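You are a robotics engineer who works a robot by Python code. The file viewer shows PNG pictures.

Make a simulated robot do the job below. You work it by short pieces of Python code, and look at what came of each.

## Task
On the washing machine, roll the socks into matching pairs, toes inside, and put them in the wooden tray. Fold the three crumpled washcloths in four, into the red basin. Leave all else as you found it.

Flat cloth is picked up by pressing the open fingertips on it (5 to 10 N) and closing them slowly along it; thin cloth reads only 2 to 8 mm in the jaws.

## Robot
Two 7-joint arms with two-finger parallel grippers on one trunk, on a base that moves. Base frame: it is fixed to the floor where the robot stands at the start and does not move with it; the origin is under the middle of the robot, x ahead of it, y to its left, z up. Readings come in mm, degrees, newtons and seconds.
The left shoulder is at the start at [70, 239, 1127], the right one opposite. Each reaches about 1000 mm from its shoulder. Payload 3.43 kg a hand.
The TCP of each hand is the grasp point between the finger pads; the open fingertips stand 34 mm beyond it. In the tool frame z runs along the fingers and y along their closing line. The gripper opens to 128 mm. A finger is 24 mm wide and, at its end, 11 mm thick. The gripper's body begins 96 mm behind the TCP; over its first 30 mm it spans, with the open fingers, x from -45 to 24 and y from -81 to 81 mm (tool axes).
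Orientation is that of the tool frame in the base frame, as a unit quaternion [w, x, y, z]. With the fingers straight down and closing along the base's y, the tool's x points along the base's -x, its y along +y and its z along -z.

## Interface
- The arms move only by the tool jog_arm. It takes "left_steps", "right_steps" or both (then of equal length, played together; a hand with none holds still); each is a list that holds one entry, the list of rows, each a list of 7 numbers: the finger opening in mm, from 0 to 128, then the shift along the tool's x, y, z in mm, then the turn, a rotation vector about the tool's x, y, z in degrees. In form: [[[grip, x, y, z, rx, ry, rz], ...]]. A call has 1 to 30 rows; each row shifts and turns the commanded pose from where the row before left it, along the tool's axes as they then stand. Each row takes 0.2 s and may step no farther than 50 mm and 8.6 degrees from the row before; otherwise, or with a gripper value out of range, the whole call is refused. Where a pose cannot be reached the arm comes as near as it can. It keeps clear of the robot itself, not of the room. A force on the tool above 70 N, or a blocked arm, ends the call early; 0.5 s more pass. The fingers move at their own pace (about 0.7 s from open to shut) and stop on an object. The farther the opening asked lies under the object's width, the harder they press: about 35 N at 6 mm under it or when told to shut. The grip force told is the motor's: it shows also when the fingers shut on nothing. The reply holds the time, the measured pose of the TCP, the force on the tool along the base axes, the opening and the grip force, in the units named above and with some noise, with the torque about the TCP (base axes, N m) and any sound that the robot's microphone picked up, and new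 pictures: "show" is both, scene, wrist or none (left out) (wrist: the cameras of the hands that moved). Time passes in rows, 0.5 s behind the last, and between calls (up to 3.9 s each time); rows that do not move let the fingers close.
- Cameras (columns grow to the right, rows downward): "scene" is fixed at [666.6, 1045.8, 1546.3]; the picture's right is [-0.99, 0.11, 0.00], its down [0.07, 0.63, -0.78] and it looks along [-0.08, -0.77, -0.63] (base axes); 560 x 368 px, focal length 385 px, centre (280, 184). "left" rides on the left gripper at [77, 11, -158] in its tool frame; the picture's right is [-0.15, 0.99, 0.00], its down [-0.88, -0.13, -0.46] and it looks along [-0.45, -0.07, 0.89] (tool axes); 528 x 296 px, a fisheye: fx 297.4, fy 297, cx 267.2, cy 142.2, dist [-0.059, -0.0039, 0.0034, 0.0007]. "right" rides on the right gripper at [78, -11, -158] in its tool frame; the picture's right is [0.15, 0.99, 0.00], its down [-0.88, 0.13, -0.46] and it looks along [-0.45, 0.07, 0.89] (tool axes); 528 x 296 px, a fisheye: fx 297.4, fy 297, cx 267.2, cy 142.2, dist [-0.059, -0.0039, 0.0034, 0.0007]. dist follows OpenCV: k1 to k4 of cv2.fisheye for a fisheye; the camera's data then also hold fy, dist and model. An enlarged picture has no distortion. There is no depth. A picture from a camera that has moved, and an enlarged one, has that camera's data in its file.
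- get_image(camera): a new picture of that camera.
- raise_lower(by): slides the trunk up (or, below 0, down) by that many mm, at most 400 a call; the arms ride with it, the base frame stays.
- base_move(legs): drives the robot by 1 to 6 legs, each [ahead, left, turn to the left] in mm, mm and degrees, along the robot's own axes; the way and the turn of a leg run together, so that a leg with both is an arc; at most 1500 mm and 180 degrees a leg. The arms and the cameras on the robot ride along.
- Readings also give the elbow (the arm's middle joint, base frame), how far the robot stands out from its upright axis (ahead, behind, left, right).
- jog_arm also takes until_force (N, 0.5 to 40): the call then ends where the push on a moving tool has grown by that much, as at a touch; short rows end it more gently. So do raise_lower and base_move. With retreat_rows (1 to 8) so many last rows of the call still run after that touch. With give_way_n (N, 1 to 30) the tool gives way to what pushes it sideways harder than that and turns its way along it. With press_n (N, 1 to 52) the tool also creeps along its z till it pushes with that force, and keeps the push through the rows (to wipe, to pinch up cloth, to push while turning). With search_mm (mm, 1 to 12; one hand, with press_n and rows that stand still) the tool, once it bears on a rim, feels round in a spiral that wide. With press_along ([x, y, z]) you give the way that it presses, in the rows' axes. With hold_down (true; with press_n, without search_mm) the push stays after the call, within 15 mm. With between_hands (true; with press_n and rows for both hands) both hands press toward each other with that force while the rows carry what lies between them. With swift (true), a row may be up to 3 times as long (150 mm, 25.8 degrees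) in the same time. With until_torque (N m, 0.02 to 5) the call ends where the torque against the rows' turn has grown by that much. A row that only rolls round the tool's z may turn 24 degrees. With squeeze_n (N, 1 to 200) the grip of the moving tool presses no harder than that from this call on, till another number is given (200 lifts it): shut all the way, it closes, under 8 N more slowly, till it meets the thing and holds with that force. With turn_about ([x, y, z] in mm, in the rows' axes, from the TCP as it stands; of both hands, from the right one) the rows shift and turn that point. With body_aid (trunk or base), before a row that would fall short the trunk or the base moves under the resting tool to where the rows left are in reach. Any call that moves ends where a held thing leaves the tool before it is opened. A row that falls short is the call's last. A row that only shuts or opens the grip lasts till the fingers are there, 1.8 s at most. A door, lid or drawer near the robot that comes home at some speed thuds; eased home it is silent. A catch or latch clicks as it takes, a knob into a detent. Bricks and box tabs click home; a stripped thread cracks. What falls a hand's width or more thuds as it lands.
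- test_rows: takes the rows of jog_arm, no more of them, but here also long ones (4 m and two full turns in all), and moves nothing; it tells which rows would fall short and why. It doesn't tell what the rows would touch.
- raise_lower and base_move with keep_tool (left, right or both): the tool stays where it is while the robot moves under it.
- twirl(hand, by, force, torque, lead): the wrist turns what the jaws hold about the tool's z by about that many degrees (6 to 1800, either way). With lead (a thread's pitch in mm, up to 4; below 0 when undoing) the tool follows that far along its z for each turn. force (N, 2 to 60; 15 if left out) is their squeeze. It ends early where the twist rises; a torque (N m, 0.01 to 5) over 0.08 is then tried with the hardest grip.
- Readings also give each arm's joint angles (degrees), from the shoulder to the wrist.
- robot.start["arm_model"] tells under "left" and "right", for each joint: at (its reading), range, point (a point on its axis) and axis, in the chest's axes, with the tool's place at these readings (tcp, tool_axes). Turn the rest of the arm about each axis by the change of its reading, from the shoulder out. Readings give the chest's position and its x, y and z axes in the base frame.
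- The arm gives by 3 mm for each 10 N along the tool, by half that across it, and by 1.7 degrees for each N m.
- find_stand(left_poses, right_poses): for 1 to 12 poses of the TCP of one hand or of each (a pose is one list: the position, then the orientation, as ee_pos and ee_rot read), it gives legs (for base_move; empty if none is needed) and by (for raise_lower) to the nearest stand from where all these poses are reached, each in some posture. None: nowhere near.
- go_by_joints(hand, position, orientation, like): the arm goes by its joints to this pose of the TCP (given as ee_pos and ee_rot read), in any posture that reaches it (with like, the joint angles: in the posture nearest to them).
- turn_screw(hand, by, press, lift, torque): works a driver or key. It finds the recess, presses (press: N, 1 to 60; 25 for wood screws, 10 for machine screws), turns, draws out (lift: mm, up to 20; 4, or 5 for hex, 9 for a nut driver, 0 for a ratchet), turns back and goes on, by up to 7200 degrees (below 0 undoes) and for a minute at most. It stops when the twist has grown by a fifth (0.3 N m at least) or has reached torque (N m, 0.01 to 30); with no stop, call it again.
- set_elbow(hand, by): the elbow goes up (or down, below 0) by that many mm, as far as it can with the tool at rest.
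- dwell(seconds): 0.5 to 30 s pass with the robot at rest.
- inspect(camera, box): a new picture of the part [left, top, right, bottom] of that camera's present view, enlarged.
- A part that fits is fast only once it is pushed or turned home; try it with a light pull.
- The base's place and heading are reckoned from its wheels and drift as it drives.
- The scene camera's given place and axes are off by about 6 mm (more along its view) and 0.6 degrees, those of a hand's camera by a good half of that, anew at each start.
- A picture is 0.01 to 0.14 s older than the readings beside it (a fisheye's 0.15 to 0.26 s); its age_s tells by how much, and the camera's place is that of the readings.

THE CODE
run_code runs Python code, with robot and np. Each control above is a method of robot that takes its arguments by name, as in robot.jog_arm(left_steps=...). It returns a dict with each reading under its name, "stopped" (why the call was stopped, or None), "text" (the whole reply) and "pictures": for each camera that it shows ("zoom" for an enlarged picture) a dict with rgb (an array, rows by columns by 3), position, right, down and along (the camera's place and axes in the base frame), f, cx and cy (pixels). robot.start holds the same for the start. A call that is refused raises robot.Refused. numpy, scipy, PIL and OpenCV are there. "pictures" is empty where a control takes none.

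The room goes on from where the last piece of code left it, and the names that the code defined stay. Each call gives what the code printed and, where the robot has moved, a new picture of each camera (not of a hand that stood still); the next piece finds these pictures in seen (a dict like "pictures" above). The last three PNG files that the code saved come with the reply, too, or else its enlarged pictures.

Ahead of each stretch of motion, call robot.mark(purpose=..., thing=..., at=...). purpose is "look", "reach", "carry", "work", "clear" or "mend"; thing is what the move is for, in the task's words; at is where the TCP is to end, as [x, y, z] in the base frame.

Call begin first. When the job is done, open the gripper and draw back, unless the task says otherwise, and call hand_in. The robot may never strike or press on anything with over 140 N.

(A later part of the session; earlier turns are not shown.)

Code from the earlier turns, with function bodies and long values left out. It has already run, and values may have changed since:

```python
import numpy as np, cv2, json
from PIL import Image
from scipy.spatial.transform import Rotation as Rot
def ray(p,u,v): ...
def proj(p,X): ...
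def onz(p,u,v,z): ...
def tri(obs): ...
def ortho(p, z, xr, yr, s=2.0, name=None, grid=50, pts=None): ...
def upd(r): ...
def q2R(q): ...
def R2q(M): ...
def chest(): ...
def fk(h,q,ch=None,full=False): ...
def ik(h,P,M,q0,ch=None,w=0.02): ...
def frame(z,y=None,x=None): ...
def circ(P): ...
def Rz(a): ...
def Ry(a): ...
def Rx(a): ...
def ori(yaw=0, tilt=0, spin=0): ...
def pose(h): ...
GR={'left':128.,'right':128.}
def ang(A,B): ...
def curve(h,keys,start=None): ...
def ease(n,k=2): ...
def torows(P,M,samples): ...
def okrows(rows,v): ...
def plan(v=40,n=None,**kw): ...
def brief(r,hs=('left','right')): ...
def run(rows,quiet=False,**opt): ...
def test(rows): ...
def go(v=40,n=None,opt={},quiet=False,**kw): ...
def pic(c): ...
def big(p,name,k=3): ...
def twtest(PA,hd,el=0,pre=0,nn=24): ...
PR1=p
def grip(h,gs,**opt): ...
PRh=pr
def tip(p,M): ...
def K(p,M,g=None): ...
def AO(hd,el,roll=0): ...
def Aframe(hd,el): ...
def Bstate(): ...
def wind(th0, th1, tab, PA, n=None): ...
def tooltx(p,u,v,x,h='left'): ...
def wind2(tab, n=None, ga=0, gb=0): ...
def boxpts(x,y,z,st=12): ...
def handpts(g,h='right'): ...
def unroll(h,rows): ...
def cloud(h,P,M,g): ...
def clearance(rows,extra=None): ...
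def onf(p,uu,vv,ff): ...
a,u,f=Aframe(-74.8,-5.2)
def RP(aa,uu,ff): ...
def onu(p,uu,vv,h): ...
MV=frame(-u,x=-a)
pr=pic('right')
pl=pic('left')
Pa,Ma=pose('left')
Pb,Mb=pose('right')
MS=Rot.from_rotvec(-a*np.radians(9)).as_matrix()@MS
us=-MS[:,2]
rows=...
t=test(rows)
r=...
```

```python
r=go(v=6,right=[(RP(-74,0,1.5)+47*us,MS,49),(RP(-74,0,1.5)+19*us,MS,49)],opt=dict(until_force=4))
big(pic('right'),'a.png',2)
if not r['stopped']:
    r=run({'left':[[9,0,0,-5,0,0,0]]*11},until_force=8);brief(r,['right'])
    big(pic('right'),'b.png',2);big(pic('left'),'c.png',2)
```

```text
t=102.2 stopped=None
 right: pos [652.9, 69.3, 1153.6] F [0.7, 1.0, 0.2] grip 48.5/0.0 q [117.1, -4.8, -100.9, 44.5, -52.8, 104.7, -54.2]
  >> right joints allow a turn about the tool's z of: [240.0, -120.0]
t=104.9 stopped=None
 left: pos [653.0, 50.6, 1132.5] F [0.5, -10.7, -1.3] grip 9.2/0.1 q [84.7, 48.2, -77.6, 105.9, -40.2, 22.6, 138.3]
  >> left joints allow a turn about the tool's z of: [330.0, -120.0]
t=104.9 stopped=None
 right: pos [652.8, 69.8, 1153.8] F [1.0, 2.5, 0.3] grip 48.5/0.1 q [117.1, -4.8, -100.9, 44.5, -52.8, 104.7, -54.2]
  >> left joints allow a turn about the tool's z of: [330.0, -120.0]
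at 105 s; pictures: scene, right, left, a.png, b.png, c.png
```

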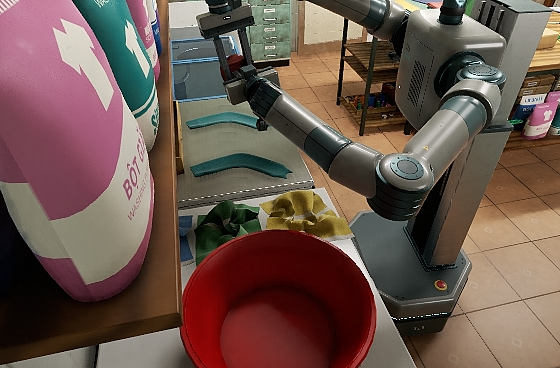

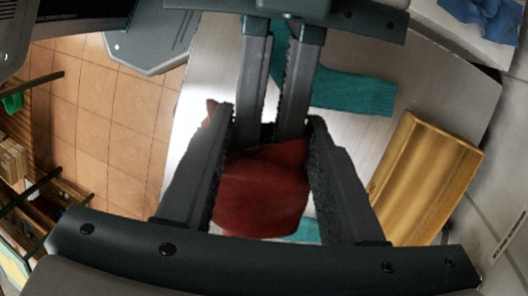

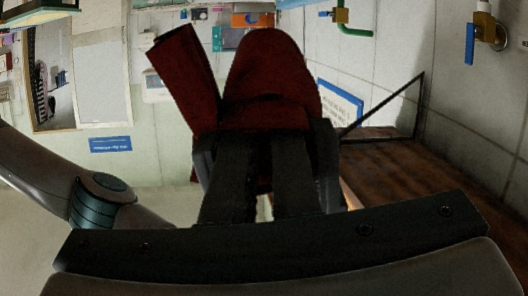

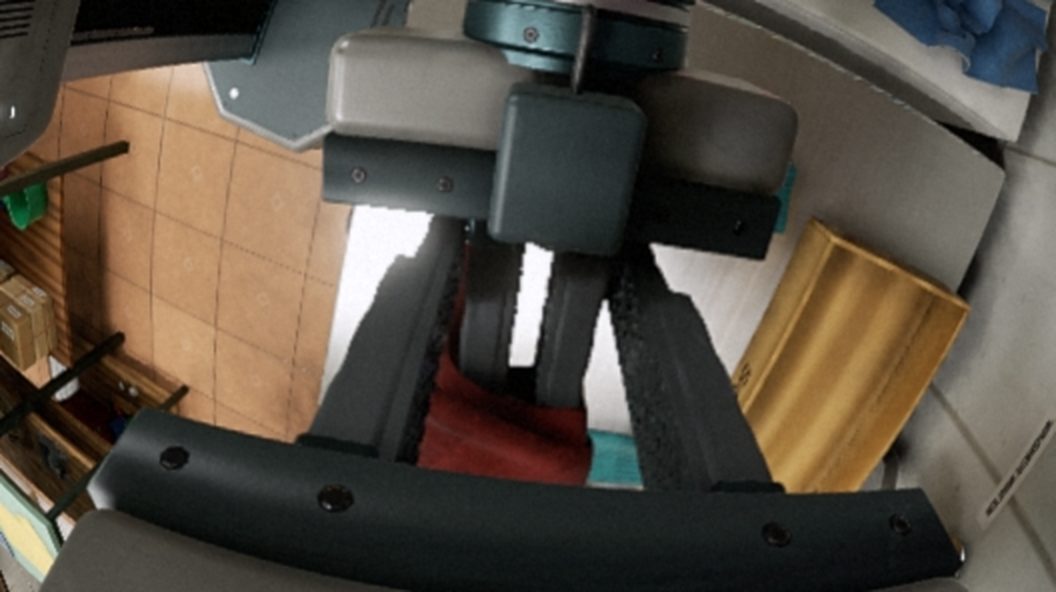

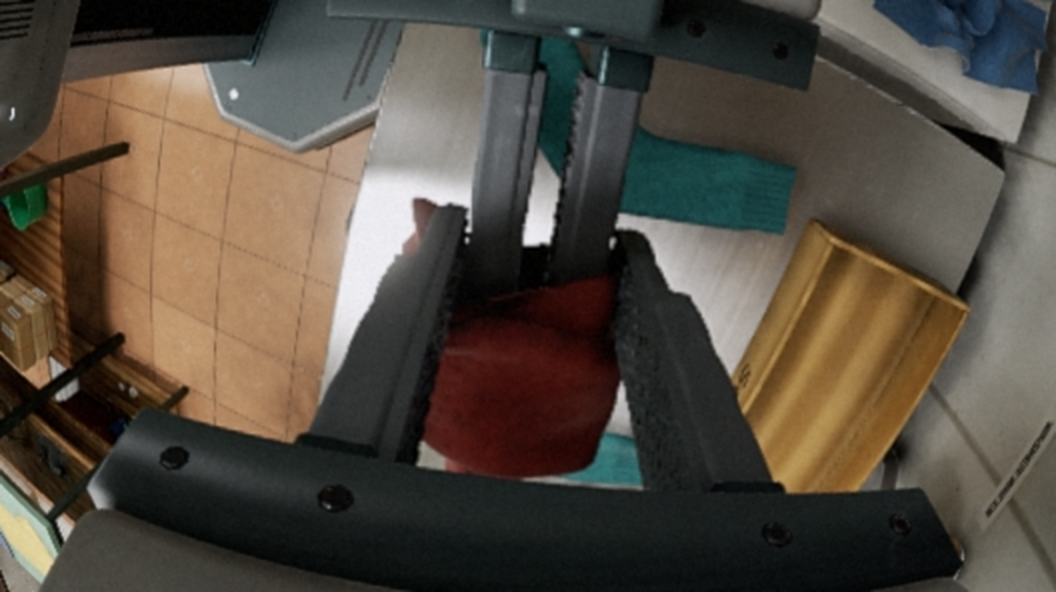

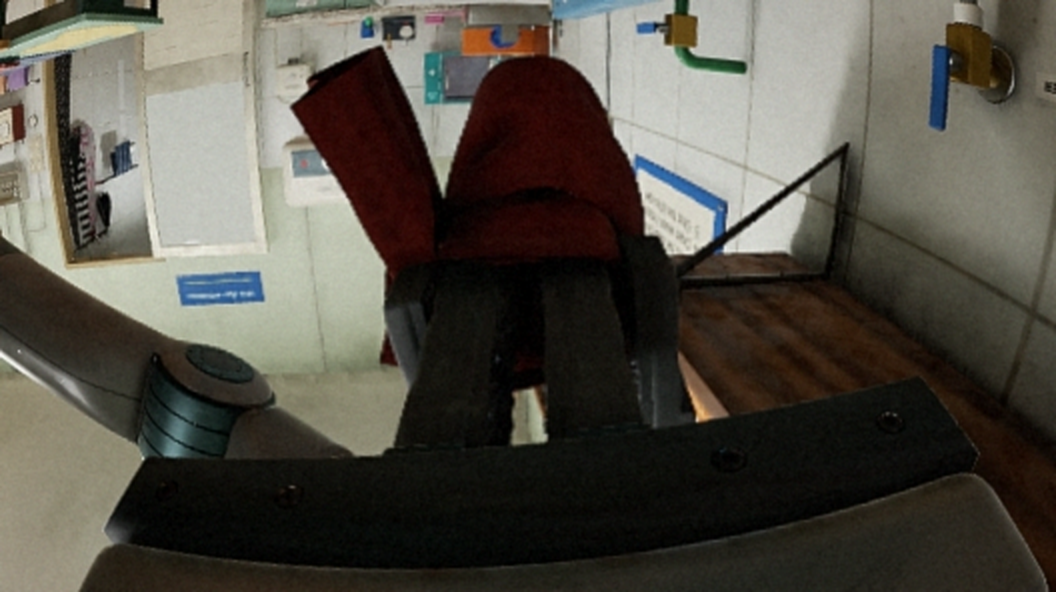

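```python
robot.mark(purpose='mend',thing='red roll, inner turn loosened',at=list(pose('left')[0]))
r=run({'left':[[12,0,0,0,0,0,0],[20,0,0,0,0,0,0]],'right':[[62,0,0,0,0,0,0]]*2})
big(pic('left'),'a.png',2)
r=run({'left':[[7,0,0,0,0,0,0]],'right':[[62,0,0,0,0,0,0]]},quiet=True)
r=run({'left':[[7,0,0,0,0,0,0]]+[[7,0,0,-5,0,0,0]]*4,'right':[[44,0,0,0,0,0,0]]*5})
big(pic('right'),'b.png',2);big(pic('left'),'c.png',2)
```

```text
t=106.3 stopped=None
 left: pos [653.2, 50.2, 1132.1] F [3.1, -8.9, -1.0] grip 18.8/0.0 q [84.7, 48.2, -77.6, 106.0, -40.1, 22.5, 138.4]
 right: pos [653.4, 68.4, 1153.7] F [-2.0, -0.1, -0.6] grip 62.0/1.1 q [117.0, -4.8, -100.9, 44.3, -52.8, 104.9, -54.4]
  >> left joints allow a turn about the tool's z of: [330.0, -120.0] | right joints allow a turn about the tool's z of: [240.0, -120.0]
t=110.1 stopped=None
 left: pos [648.2, 67.6, 1133.4] F [3.9, -13.8, -1.7] grip 5.3/0.0 q [84.1, 50.3, -76.6, 106.7, -39.0, 23.9, 137.7]
 right: pos [652.3, 70.9, 1154.0] F [-2.8, 4.1, 0.6] grip 42.9/3.6 q [116.9, -4.7, -100.7, 44.4, -52.5, 104.6, -54.1]
  >> left joints allow a turn about the tool's z of: [330.0, -120.0] | right joints allow a turn about the tool's z of: [240.0, -120.0]
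at 110 s; pictures: scene, right, left, a.png, b.png, c.png
```

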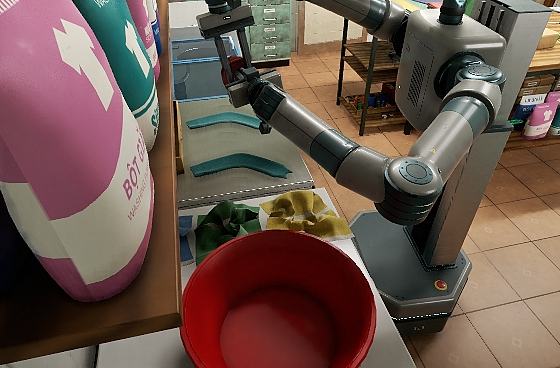

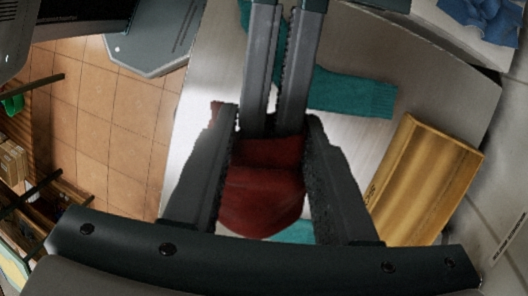

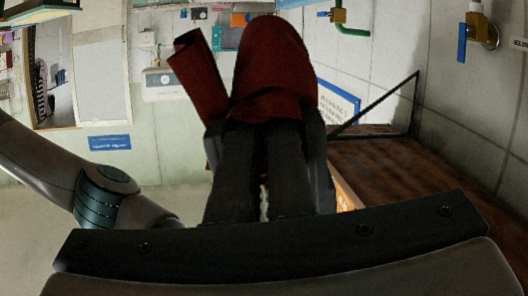

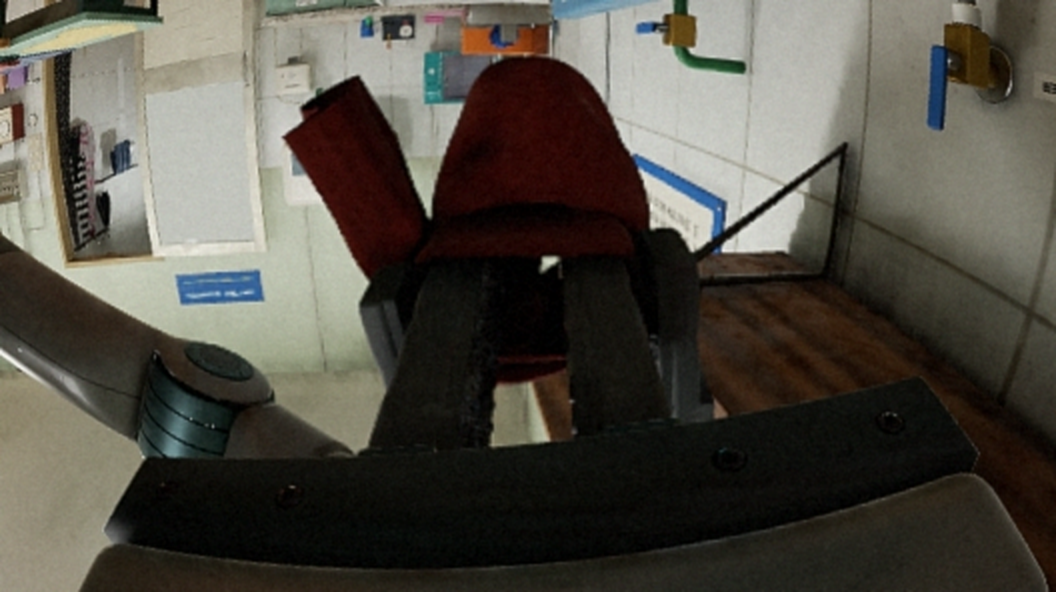

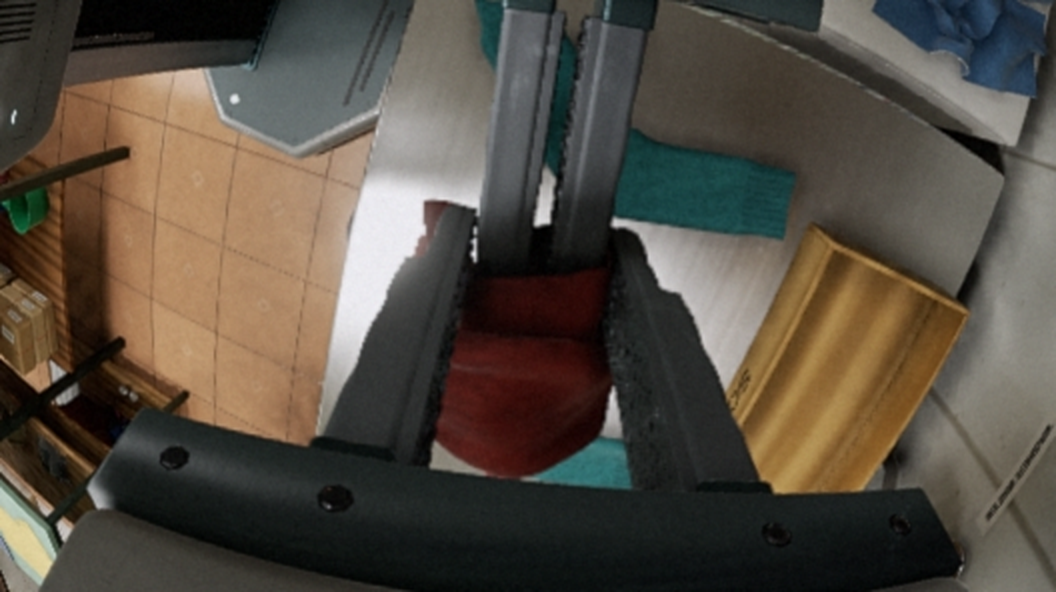

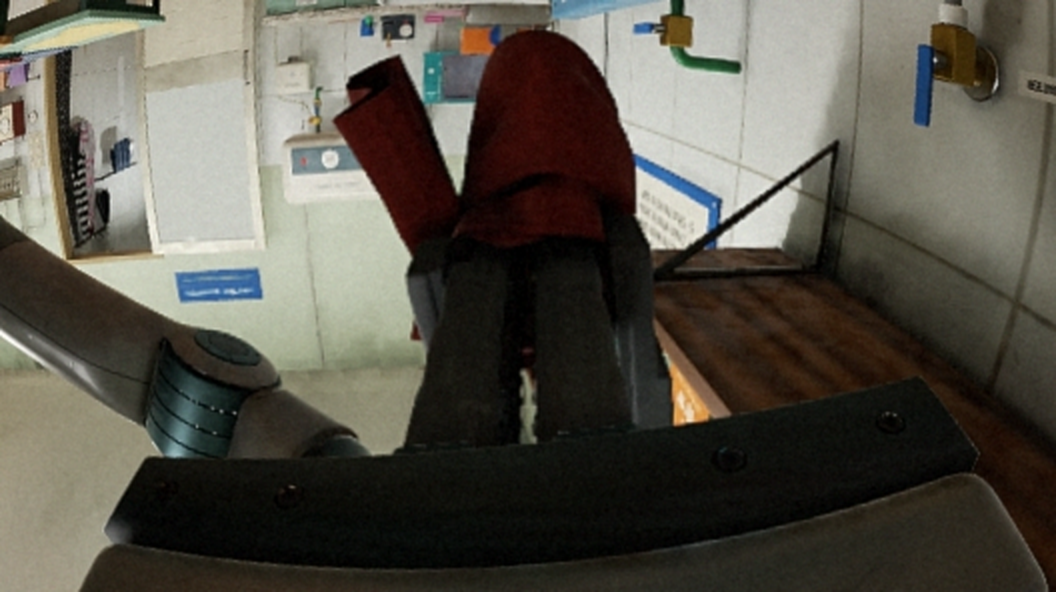

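```python
r=run({'right':[[60,0,0,0,0,0,0]]});brief(r,['left'])
Pa,Ma=pose('left')
GR['right']=60
robot.mark(purpose='mend',thing='red roll, held at its free part',at=list(RP(52,72,0)))
rows=plan(v=22,right=[(RP(0,0,0)+66*us,MS,70),(RP(52,72,-2),MV,84)])
r=run(rows)
big(pic('right'),'a.png',2);big(pic('left'),'b.png',2)
z1=robot.inspect(camera='scene',box=[205,30,285,100])['pictures']['zoom'];Image.fromarray(z1['rgb']).save('c.png')
```

```text
t=111.7 stopped=None
 right: pos [651.4, 71.5, 1154.3] F [1.1, 0.2, -0.5] grip 60.1/0.0 q [117.0, -4.8, -100.6, 44.5, -52.6, 104.7, -53.8]
  >> right joints allow a turn about the tool's z of: [240.0, -120.0]
t=111.7 stopped=None
 left: pos [647.5, 69.9, 1134.3] F [0.6, -9.5, -1.2] grip 6.3/0.1 q [83.8, 50.5, -76.2, 106.7, -38.8, 24.2, 137.4]
  >> right joints allow a turn about the tool's z of: [240.0, -120.0]
t=113.3 stopped=None
 right: pos [663.2, 10.5, 1200.6] F [0.0, 1.6, 0.4] grip 84.2/0.0 q [121.9, 5.5, -99.3, 56.4, -56.3, 99.3, -53.2]
  >> right joints allow a turn about the tool's z of: [240.0, -120.0]
at 114 s; pictures: scene, right, a.png, b.png, c.png
```

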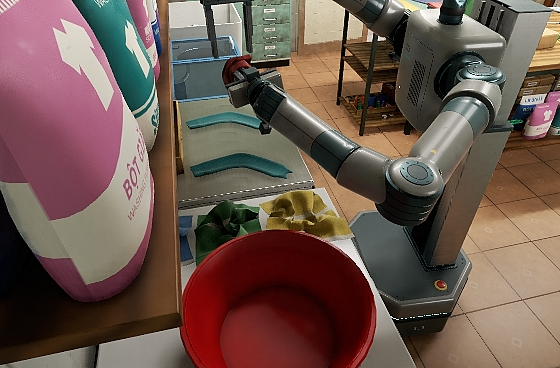

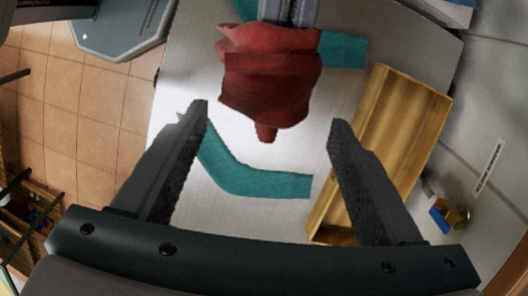

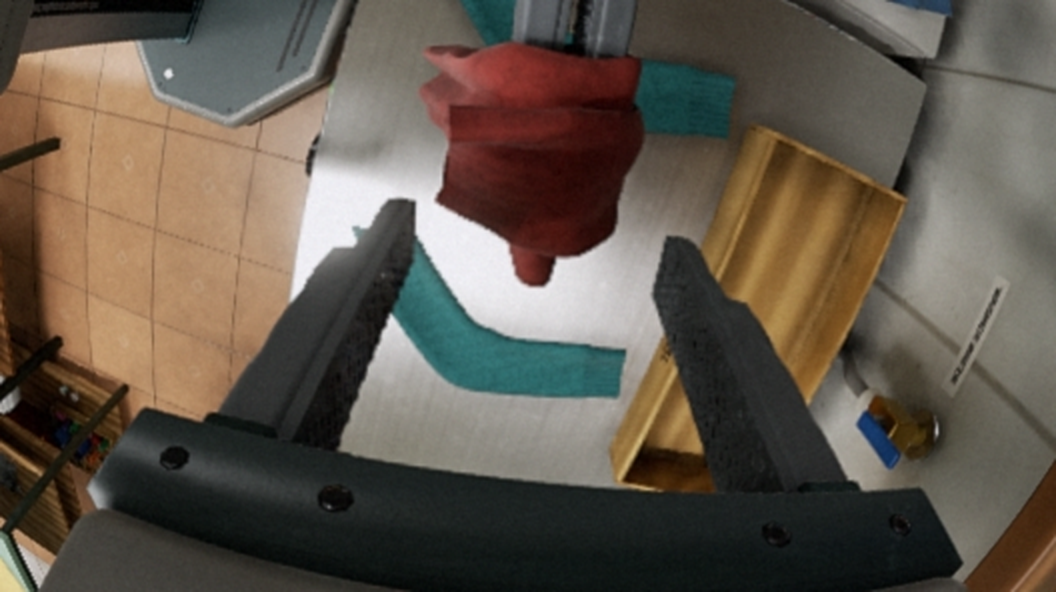

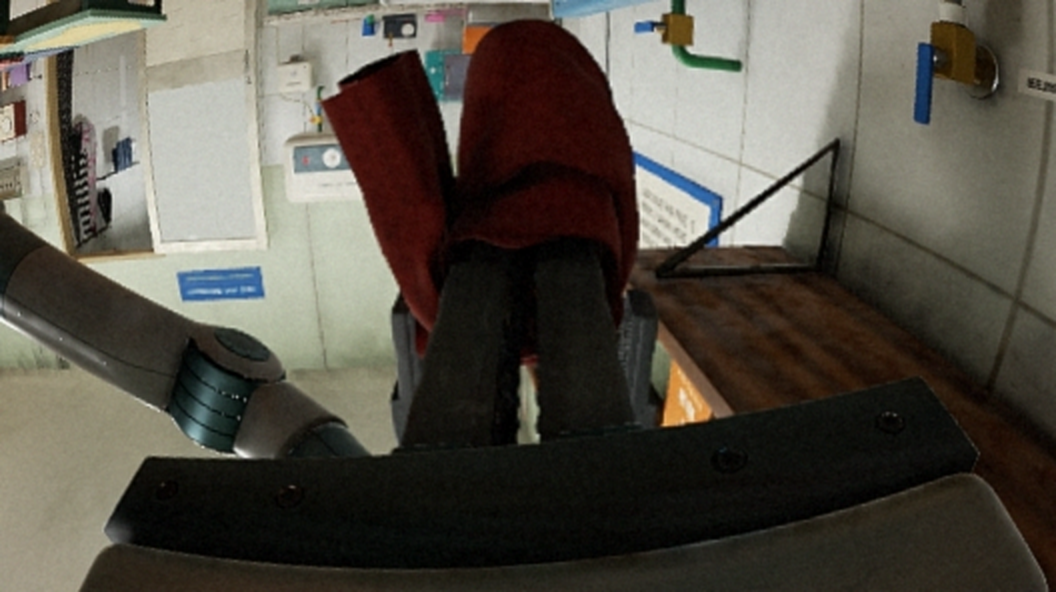

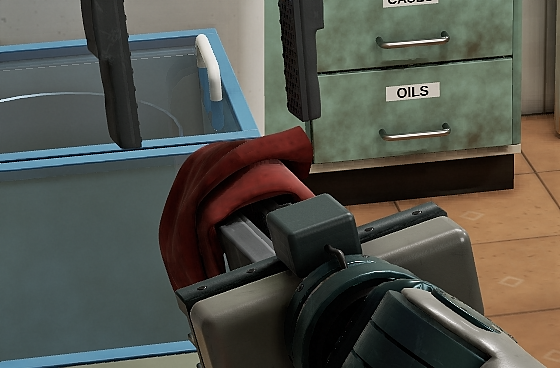

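```python
pr=pic('right')
for nm,x,y in(('base edge',570,50),('outer base edge',520,108),('cuff corner',440,198),('cuff corner2',450,108),('tip edge',560,255),('small lobe',532,285),('far side',642,130),('far side2',617,230)):
    print(nm,[(h,onu(pr,x/2,y/2,h)) for h in(-30,0,30)])
z2=robot.inspect(camera='right',box=[190,0,350,160])['pictures']['zoom']
for aa,uu in ((0,0),(34,0),(34,12),(34,25),(60,0)): print(aa,uu,proj(z2,Pa+aa*a+uu*u).round())
z3=robot.inspect(camera='left',box=[140,0,360,200])['pictures']['zoom']
```

```text
base edge [(-30, (-5, 6)), (0, (-7, 4)), (30, (-9, 2))]
outer base edge [(-30, (24, -11)), (0, (19, -12)), (30, (13, -12))]
cuff corner [(-30, (72, -42)), (0, (61, -39)), (30, (50, -35))]
cuff corner2 [(-30, (28, -42)), (0, (23, -39)), (30, (17, -36))]
tip edge [(-30, (92, 18)), (0, (79, 14)), (30, (66, 11))]
small lobe [(-30, (111, 7)), (0, (95, 5)), (30, (80, 2))]
far side [(-30, (25, 44)), (0, (20, 38)), (30, (14, 31))]
far side2 [(-30, (75, 43)), (0, (64, 36)), (30, (53, 30))]
0 0 [289. 138.]
34 0 [267. 272.]
34 12 [268. 283.]
34 25 [269. 298.]
60 0 [253. 362.]
at 114 s; pictures: 223_zoom.png, 224_zoom.png
```

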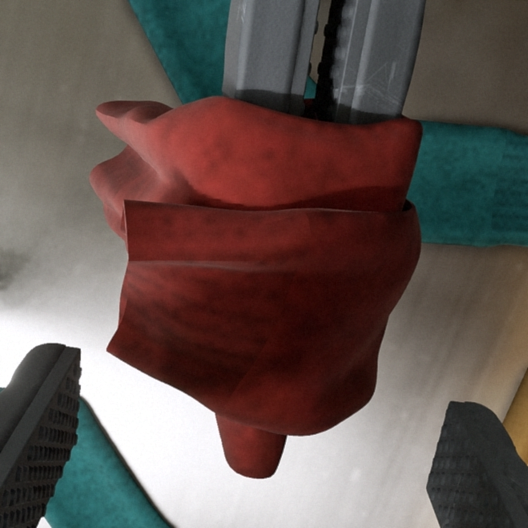

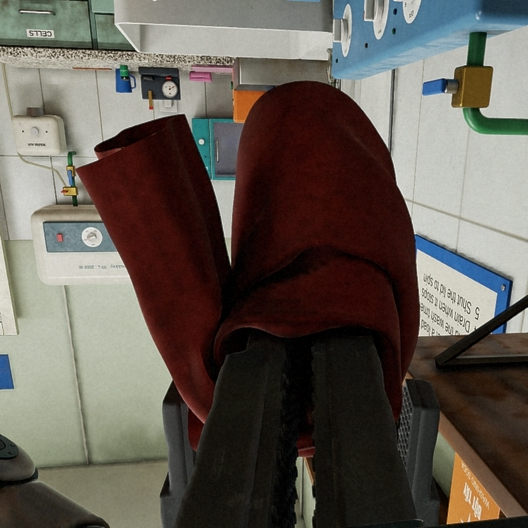

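```python
Pa,Ma=pose('left')
robot.mark(purpose='mend',thing='red roll, pushed toward the fingertips',at=list(RP(-36,0,2)+19*us))
rows=plan(v=20,right=[(RP(-20,0,2)+72*us,MS,56),(RP(-36,0,2)+56*us,MS,50)]);rows['left']=[[12.5,0,0,0,0,0,0]]*len(rows['right'])
r=run(rows,quiet=True)
r=go(v=8,right=[(RP(-36,0,2)+19*us,MS,49)],opt=dict(until_force=4))
big(pic('left'),'a.png',2)
if not r['stopped']:
    r=run({'left':[[12.5,0,0,-5,0,0,0]]*7},until_force=6);brief(r,['right'])
    big(pic('right'),'b.png',2);big(pic('left'),'c.png',2)
```

```text
t=118.2 stopped=None
 right: pos [642.0, 103.9, 1155.5] F [0.8, 0.2, 0.4] grip 50.2/0.0 q [118.1, -8.9, -103.0, 41.3, -49.4, 103.9, -54.0]
  >> right joints allow a turn about the tool's z of: [240.0, -120.0]
t=121.1 stopped=None
 left: pos [638.5, 103.3, 1138.1] F [1.0, -9.5, -1.3] grip 12.2/0.1 q [82.3, 54.4, -73.5, 107.5, -36.3, 27.6, 135.2]
  >> left joints allow a turn about the tool's z of: [330.0, -120.0]
t=121.1 stopped=None
 right: pos [642.6, 103.7, 1155.5] F [0.4, 0.6, -0.2] grip 47.2/0.0 q [117.9, -9.3, -103.1, 40.3, -49.5, 104.6, -54.4]
  >> left joints allow a turn about the tool's z of: [330.0, -120.0]
at 121 s; pictures: scene, right, left, a.png, b.png, c.png
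```

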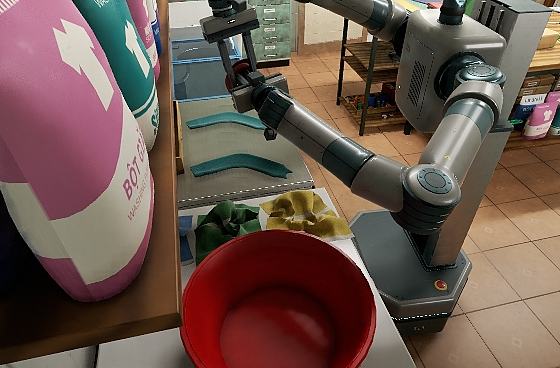

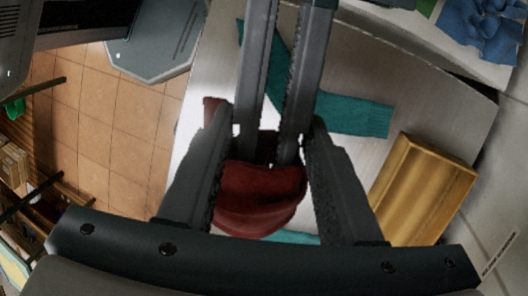

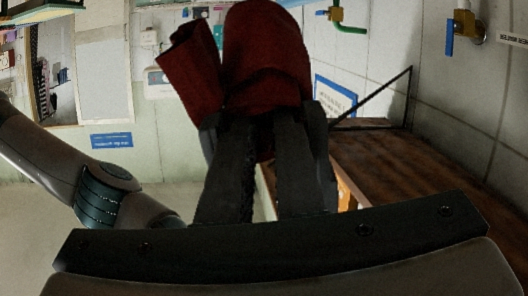

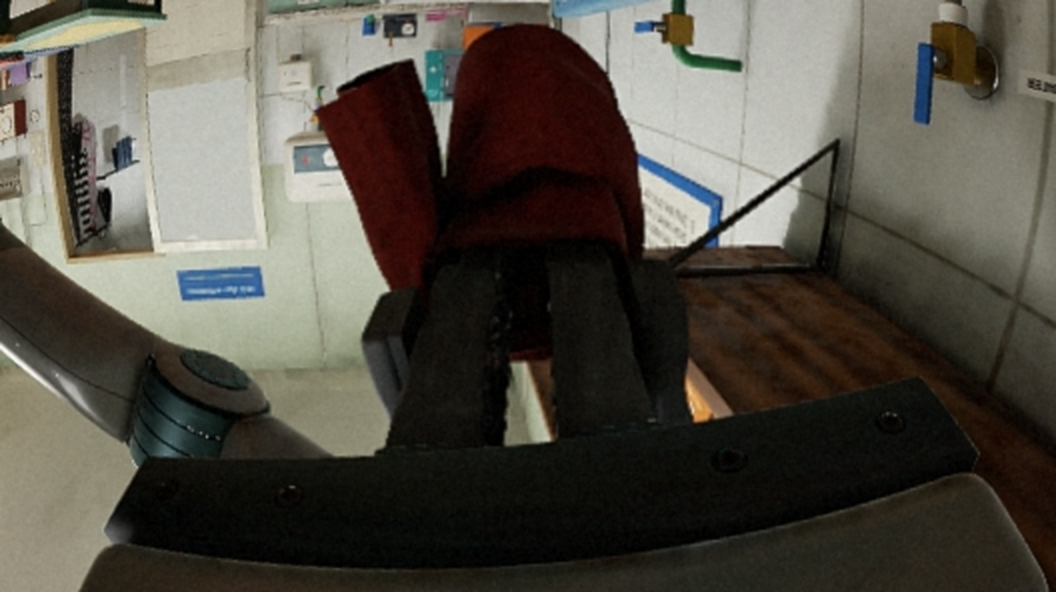

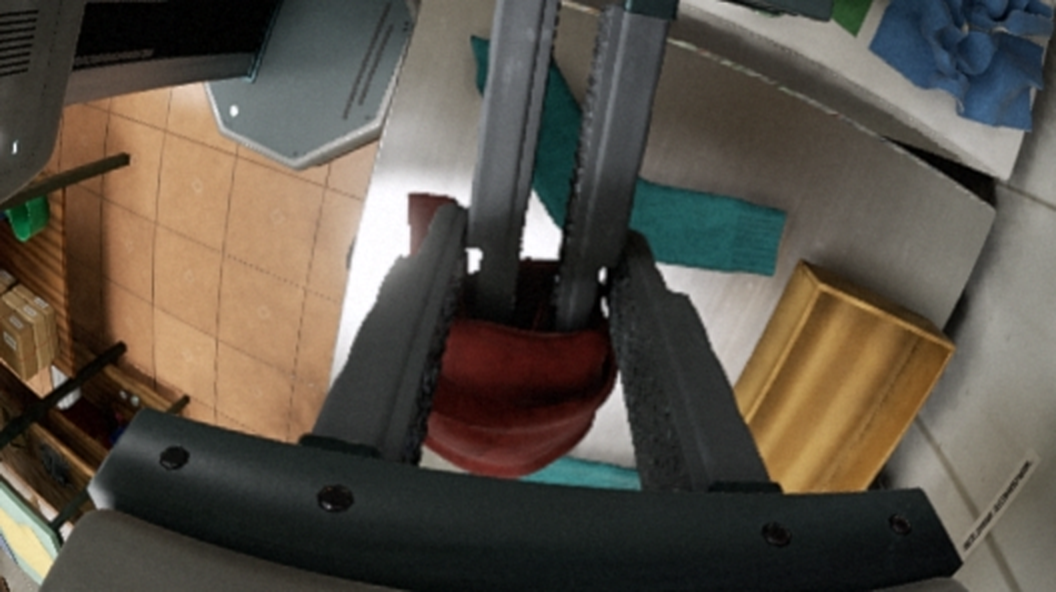

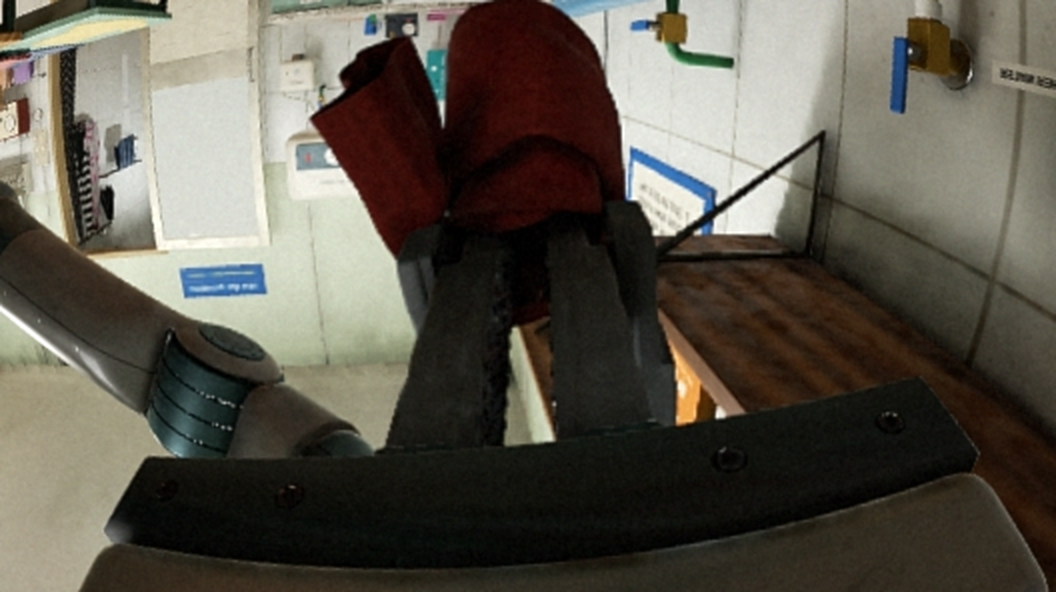

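```python
Pa,Ma=pose('left')
robot.mark(purpose='reach',thing='red roll',at=list(RP(53,62,-2)))
r=run({'left':[[0,0,0,0,0,0,0]]},squeeze_n=15)
GR['right']=56
rows=plan(v=20,right=[(RP(-2,0,2)+60*us,MS,66),(RP(53,64,-2),MV,88)])
r=run(rows)
big(pic('right'),'a.png',2);big(pic('left'),'b.png',2)
z1=robot.inspect(camera='scene',box=[205,30,285,100])['pictures']['zoom'];Image.fromarray(z1['rgb']).save('c.png')
```

```text
t=123.2 stopped=None
 left: pos [638.2, 102.7, 1137.5] F [0.6, -9.2, -0.8] grip 2.6/14.8 q [82.4, 54.4, -73.6, 107.6, -36.5, 27.6, 135.2]
  >> left joints allow a turn about the tool's z of: [330.0, -120.0]
t=125.0 stopped=None
 right: pos [651.1, 46.2, 1197.5] F [0.3, 0.2, 0.1] grip 88.4/0.0 q [123.2, 2.2, -101.6, 56.0, -52.9, 96.9, -51.4]
  >> right joints allow a turn about the tool's z of: [240.0, -120.0]
at 125 s; pictures: scene, right, left, a.png, b.png, c.png
```

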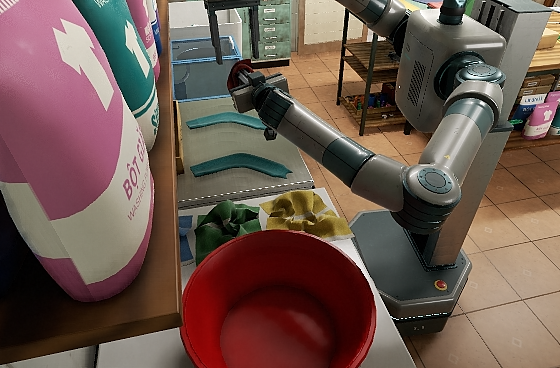

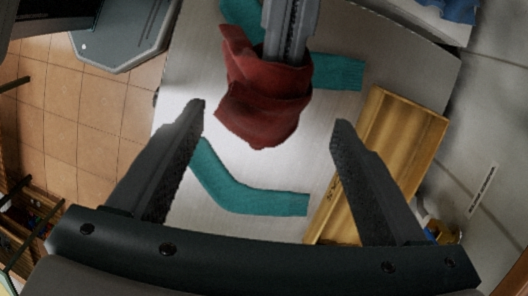

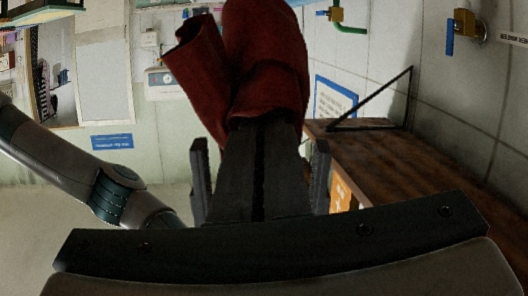

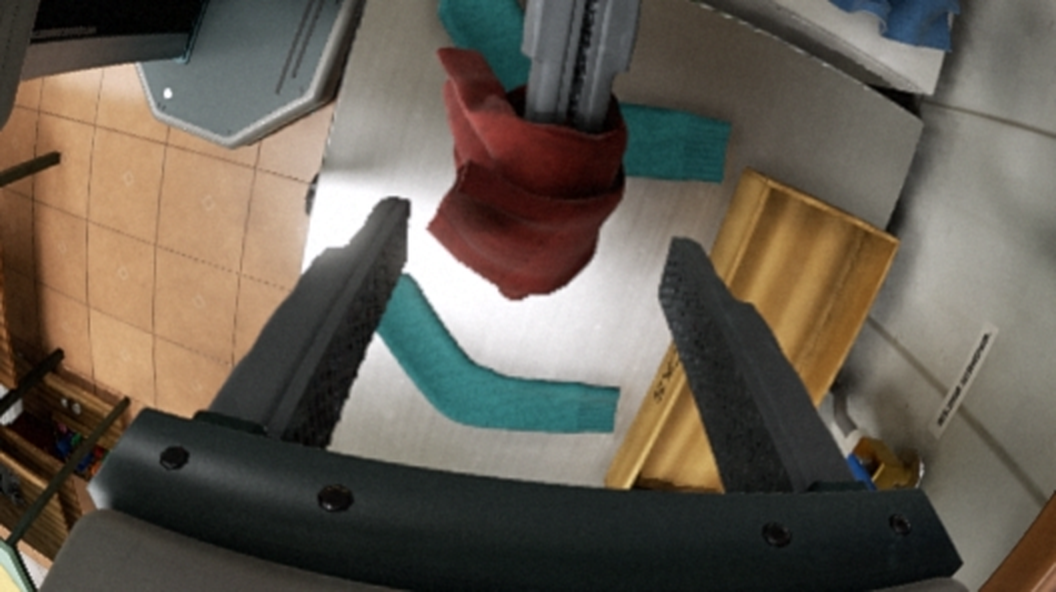

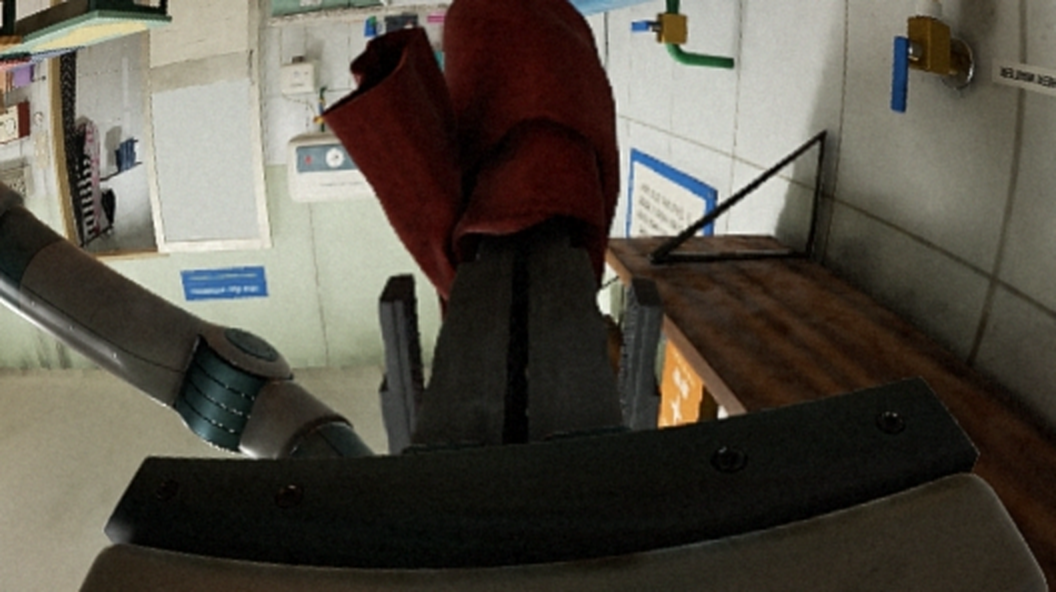

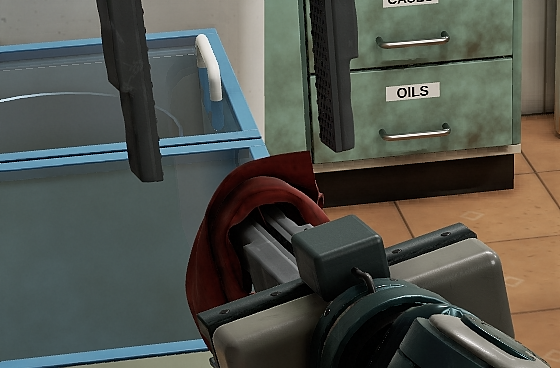

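```python
robot.mark(purpose='reach',thing='red roll',at=list(RP(51,-12,-1)))
r=go(v=14,right=[(RP(52,50,2),MV,70),(RP(51,10,1),MV,70),(RP(51,-12,-1),MV,68)],quiet=True)
big(pic('right'),'a.png',2)
r=run({'right':[[40,0,0,0.05,0,0,0],[0,0,0,0,0,0,0]]},squeeze_n=10)
big(pic('right'),'b.png',2);big(pic('left'),'c.png',2)
```

```text
t=131.2 stopped=None
 right: pos [651.0, 54.2, 1120.4] F [0.7, -2.6, 0.7] grip 16.8/6.3 q [119.0, 4.0, -104.2, 65.0, -55.2, 88.7, -47.0]
  >> right joints allow a turn about the tool's z of: [240.0, -130.0]
at 131 s; pictures: scene, right, a.png, b.png, c.png
```

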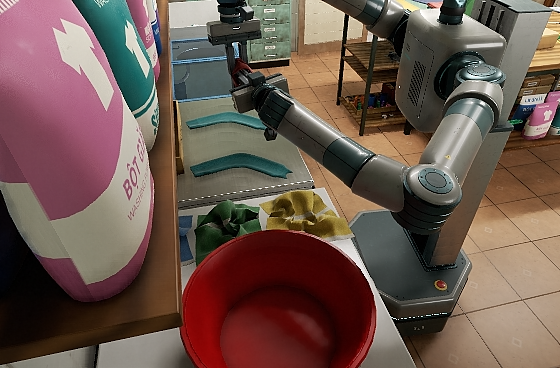

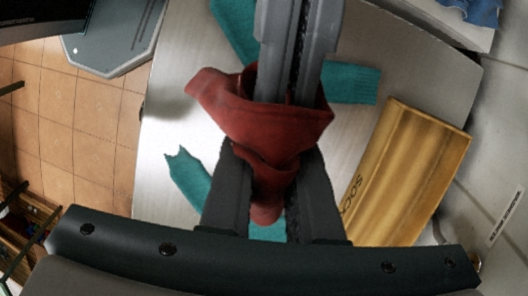

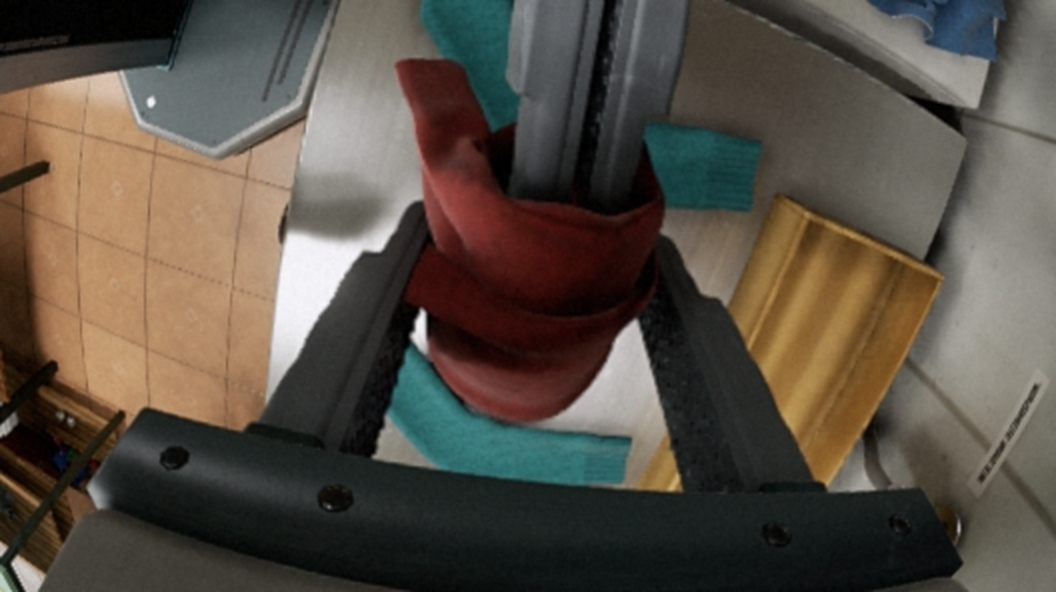

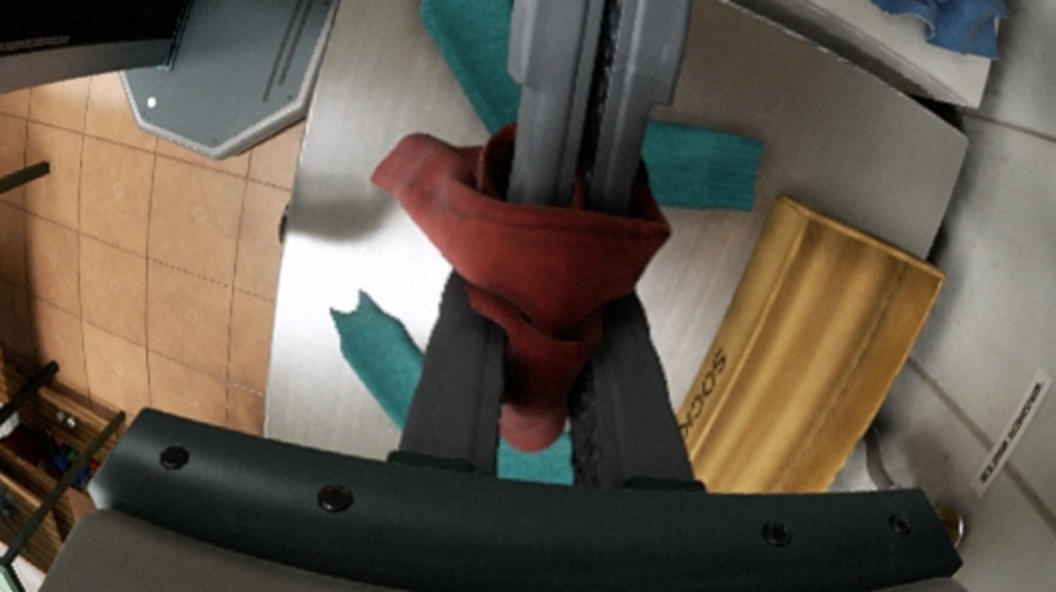

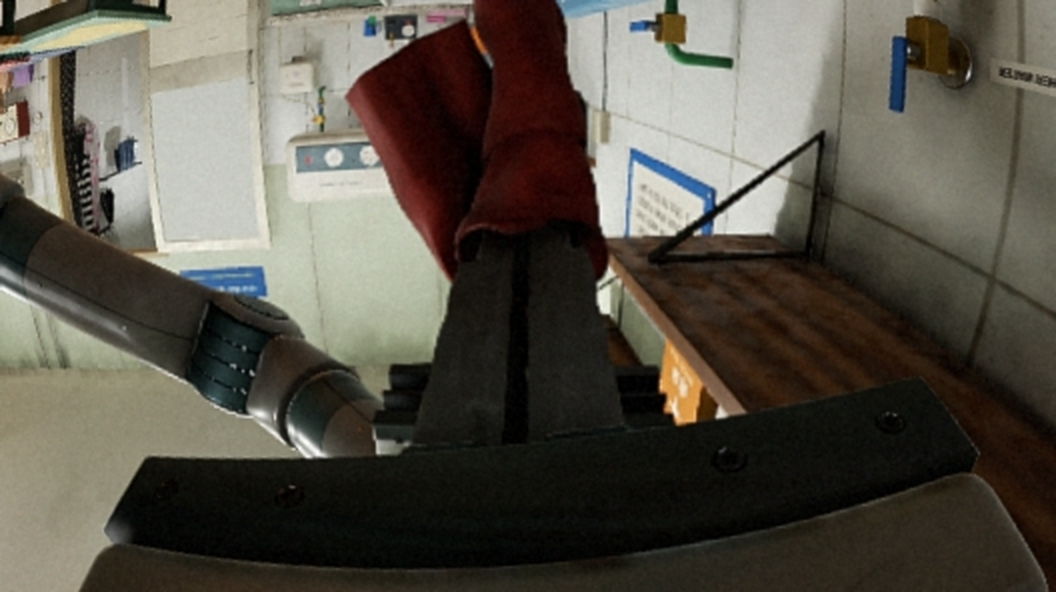

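```python
robot.mark(purpose='clear',thing='left fingers out of the red roll',at=list(RP(-60,0,0)))
r=run({'left':[[10,0,0,0,0,0,0]]+[[10,0,0,-s,0,0,0] for s in(4,8,10,12,14,12)]});brief(r,['right'])
big(pic('right'),'a.png',2)
z3=robot.inspect(camera='left',box=[170,0,350,170])['pictures']['zoom'];Image.fromarray(z3['rgb']).save('b.png')
z1=robot.inspect(camera='scene',box=[205,40,285,110])['pictures']['zoom'];Image.fromarray(z1['rgb']).save('c.png')
```

```text
t=133.6 stopped=None
 left: pos [622.0, 161.0, 1143.6] F [0.5, -9.4, -0.7] grip 10.6/0.1 q [79.5, 60.9, -69.2, 107.9, -31.7, 33.7, 131.2]
  >> left joints allow a turn about the tool's z of: [330.0, -100.0]
t=133.6 stopped=None
 right: pos [650.6, 55.4, 1120.5] F [0.6, 1.1, -0.3] grip 15.5/6.6 q [119.0, 3.8, -104.2, 64.9, -55.2, 88.8, -47.0]
  >> left joints allow a turn about the tool's z of: [330.0, -100.0]
at 134 s; pictures: scene, left, a.png, b.png, c.png
```

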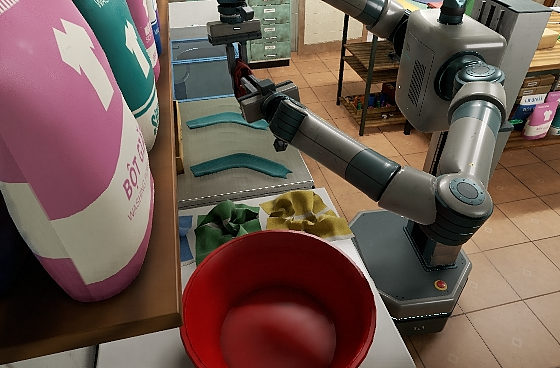

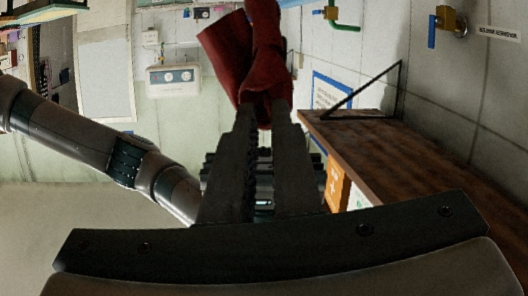

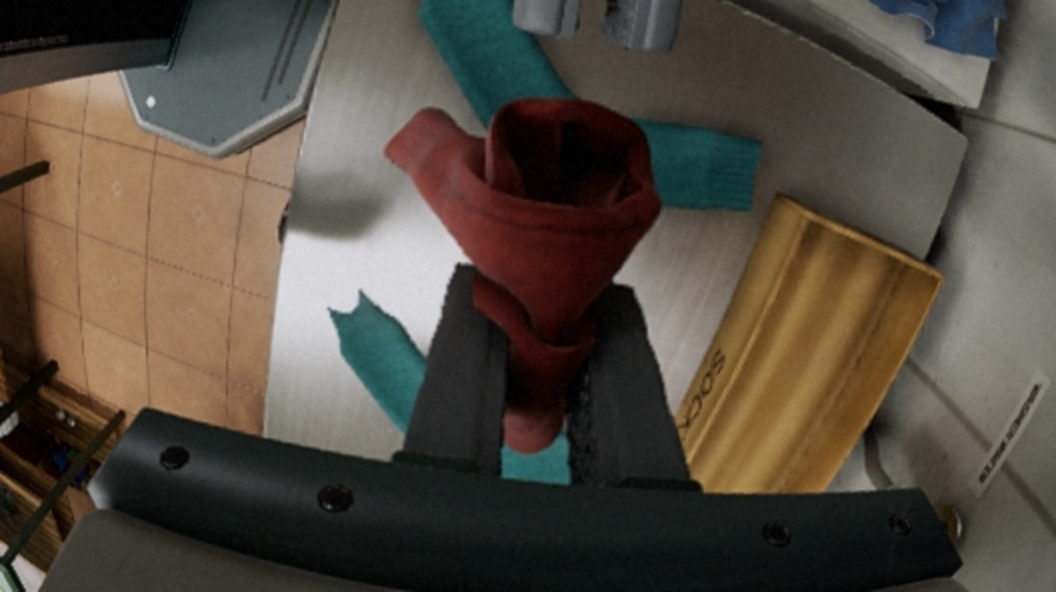

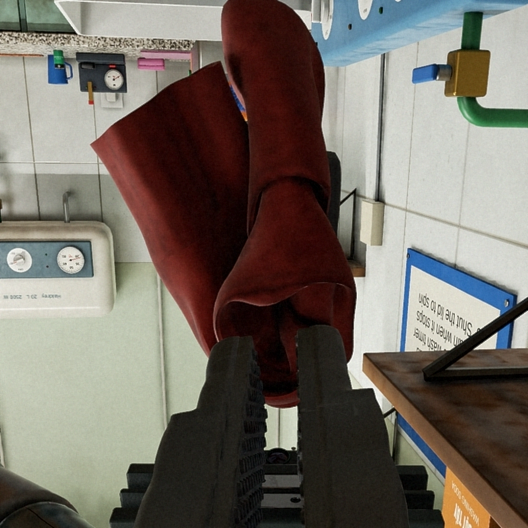

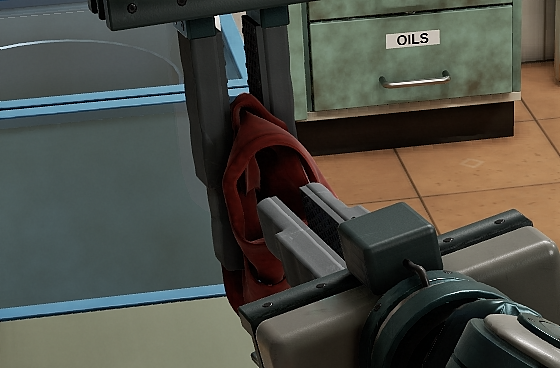

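```python
pr=pic('right')
ortho(pr,912,(780,1080),(-300,170),2.5,'a.png',grid=25);ortho(PRh,912,(780,1080),(-300,170),2.5,'b.png',grid=25)
print(tri([(PRh,388/3,120/3),(PR1,888/3,572/3)]),tri([(PRh,421/3,65/3),(PR1,880/3,433/3)]))
```

```text
(array([ 876.2, -255.1,  916.4]), [0.4, 0.4]) (array([ 880.3, -254.9,  853.3]), [0.3, 0.3])
at 134 s; pictures: a.png, b.png
```

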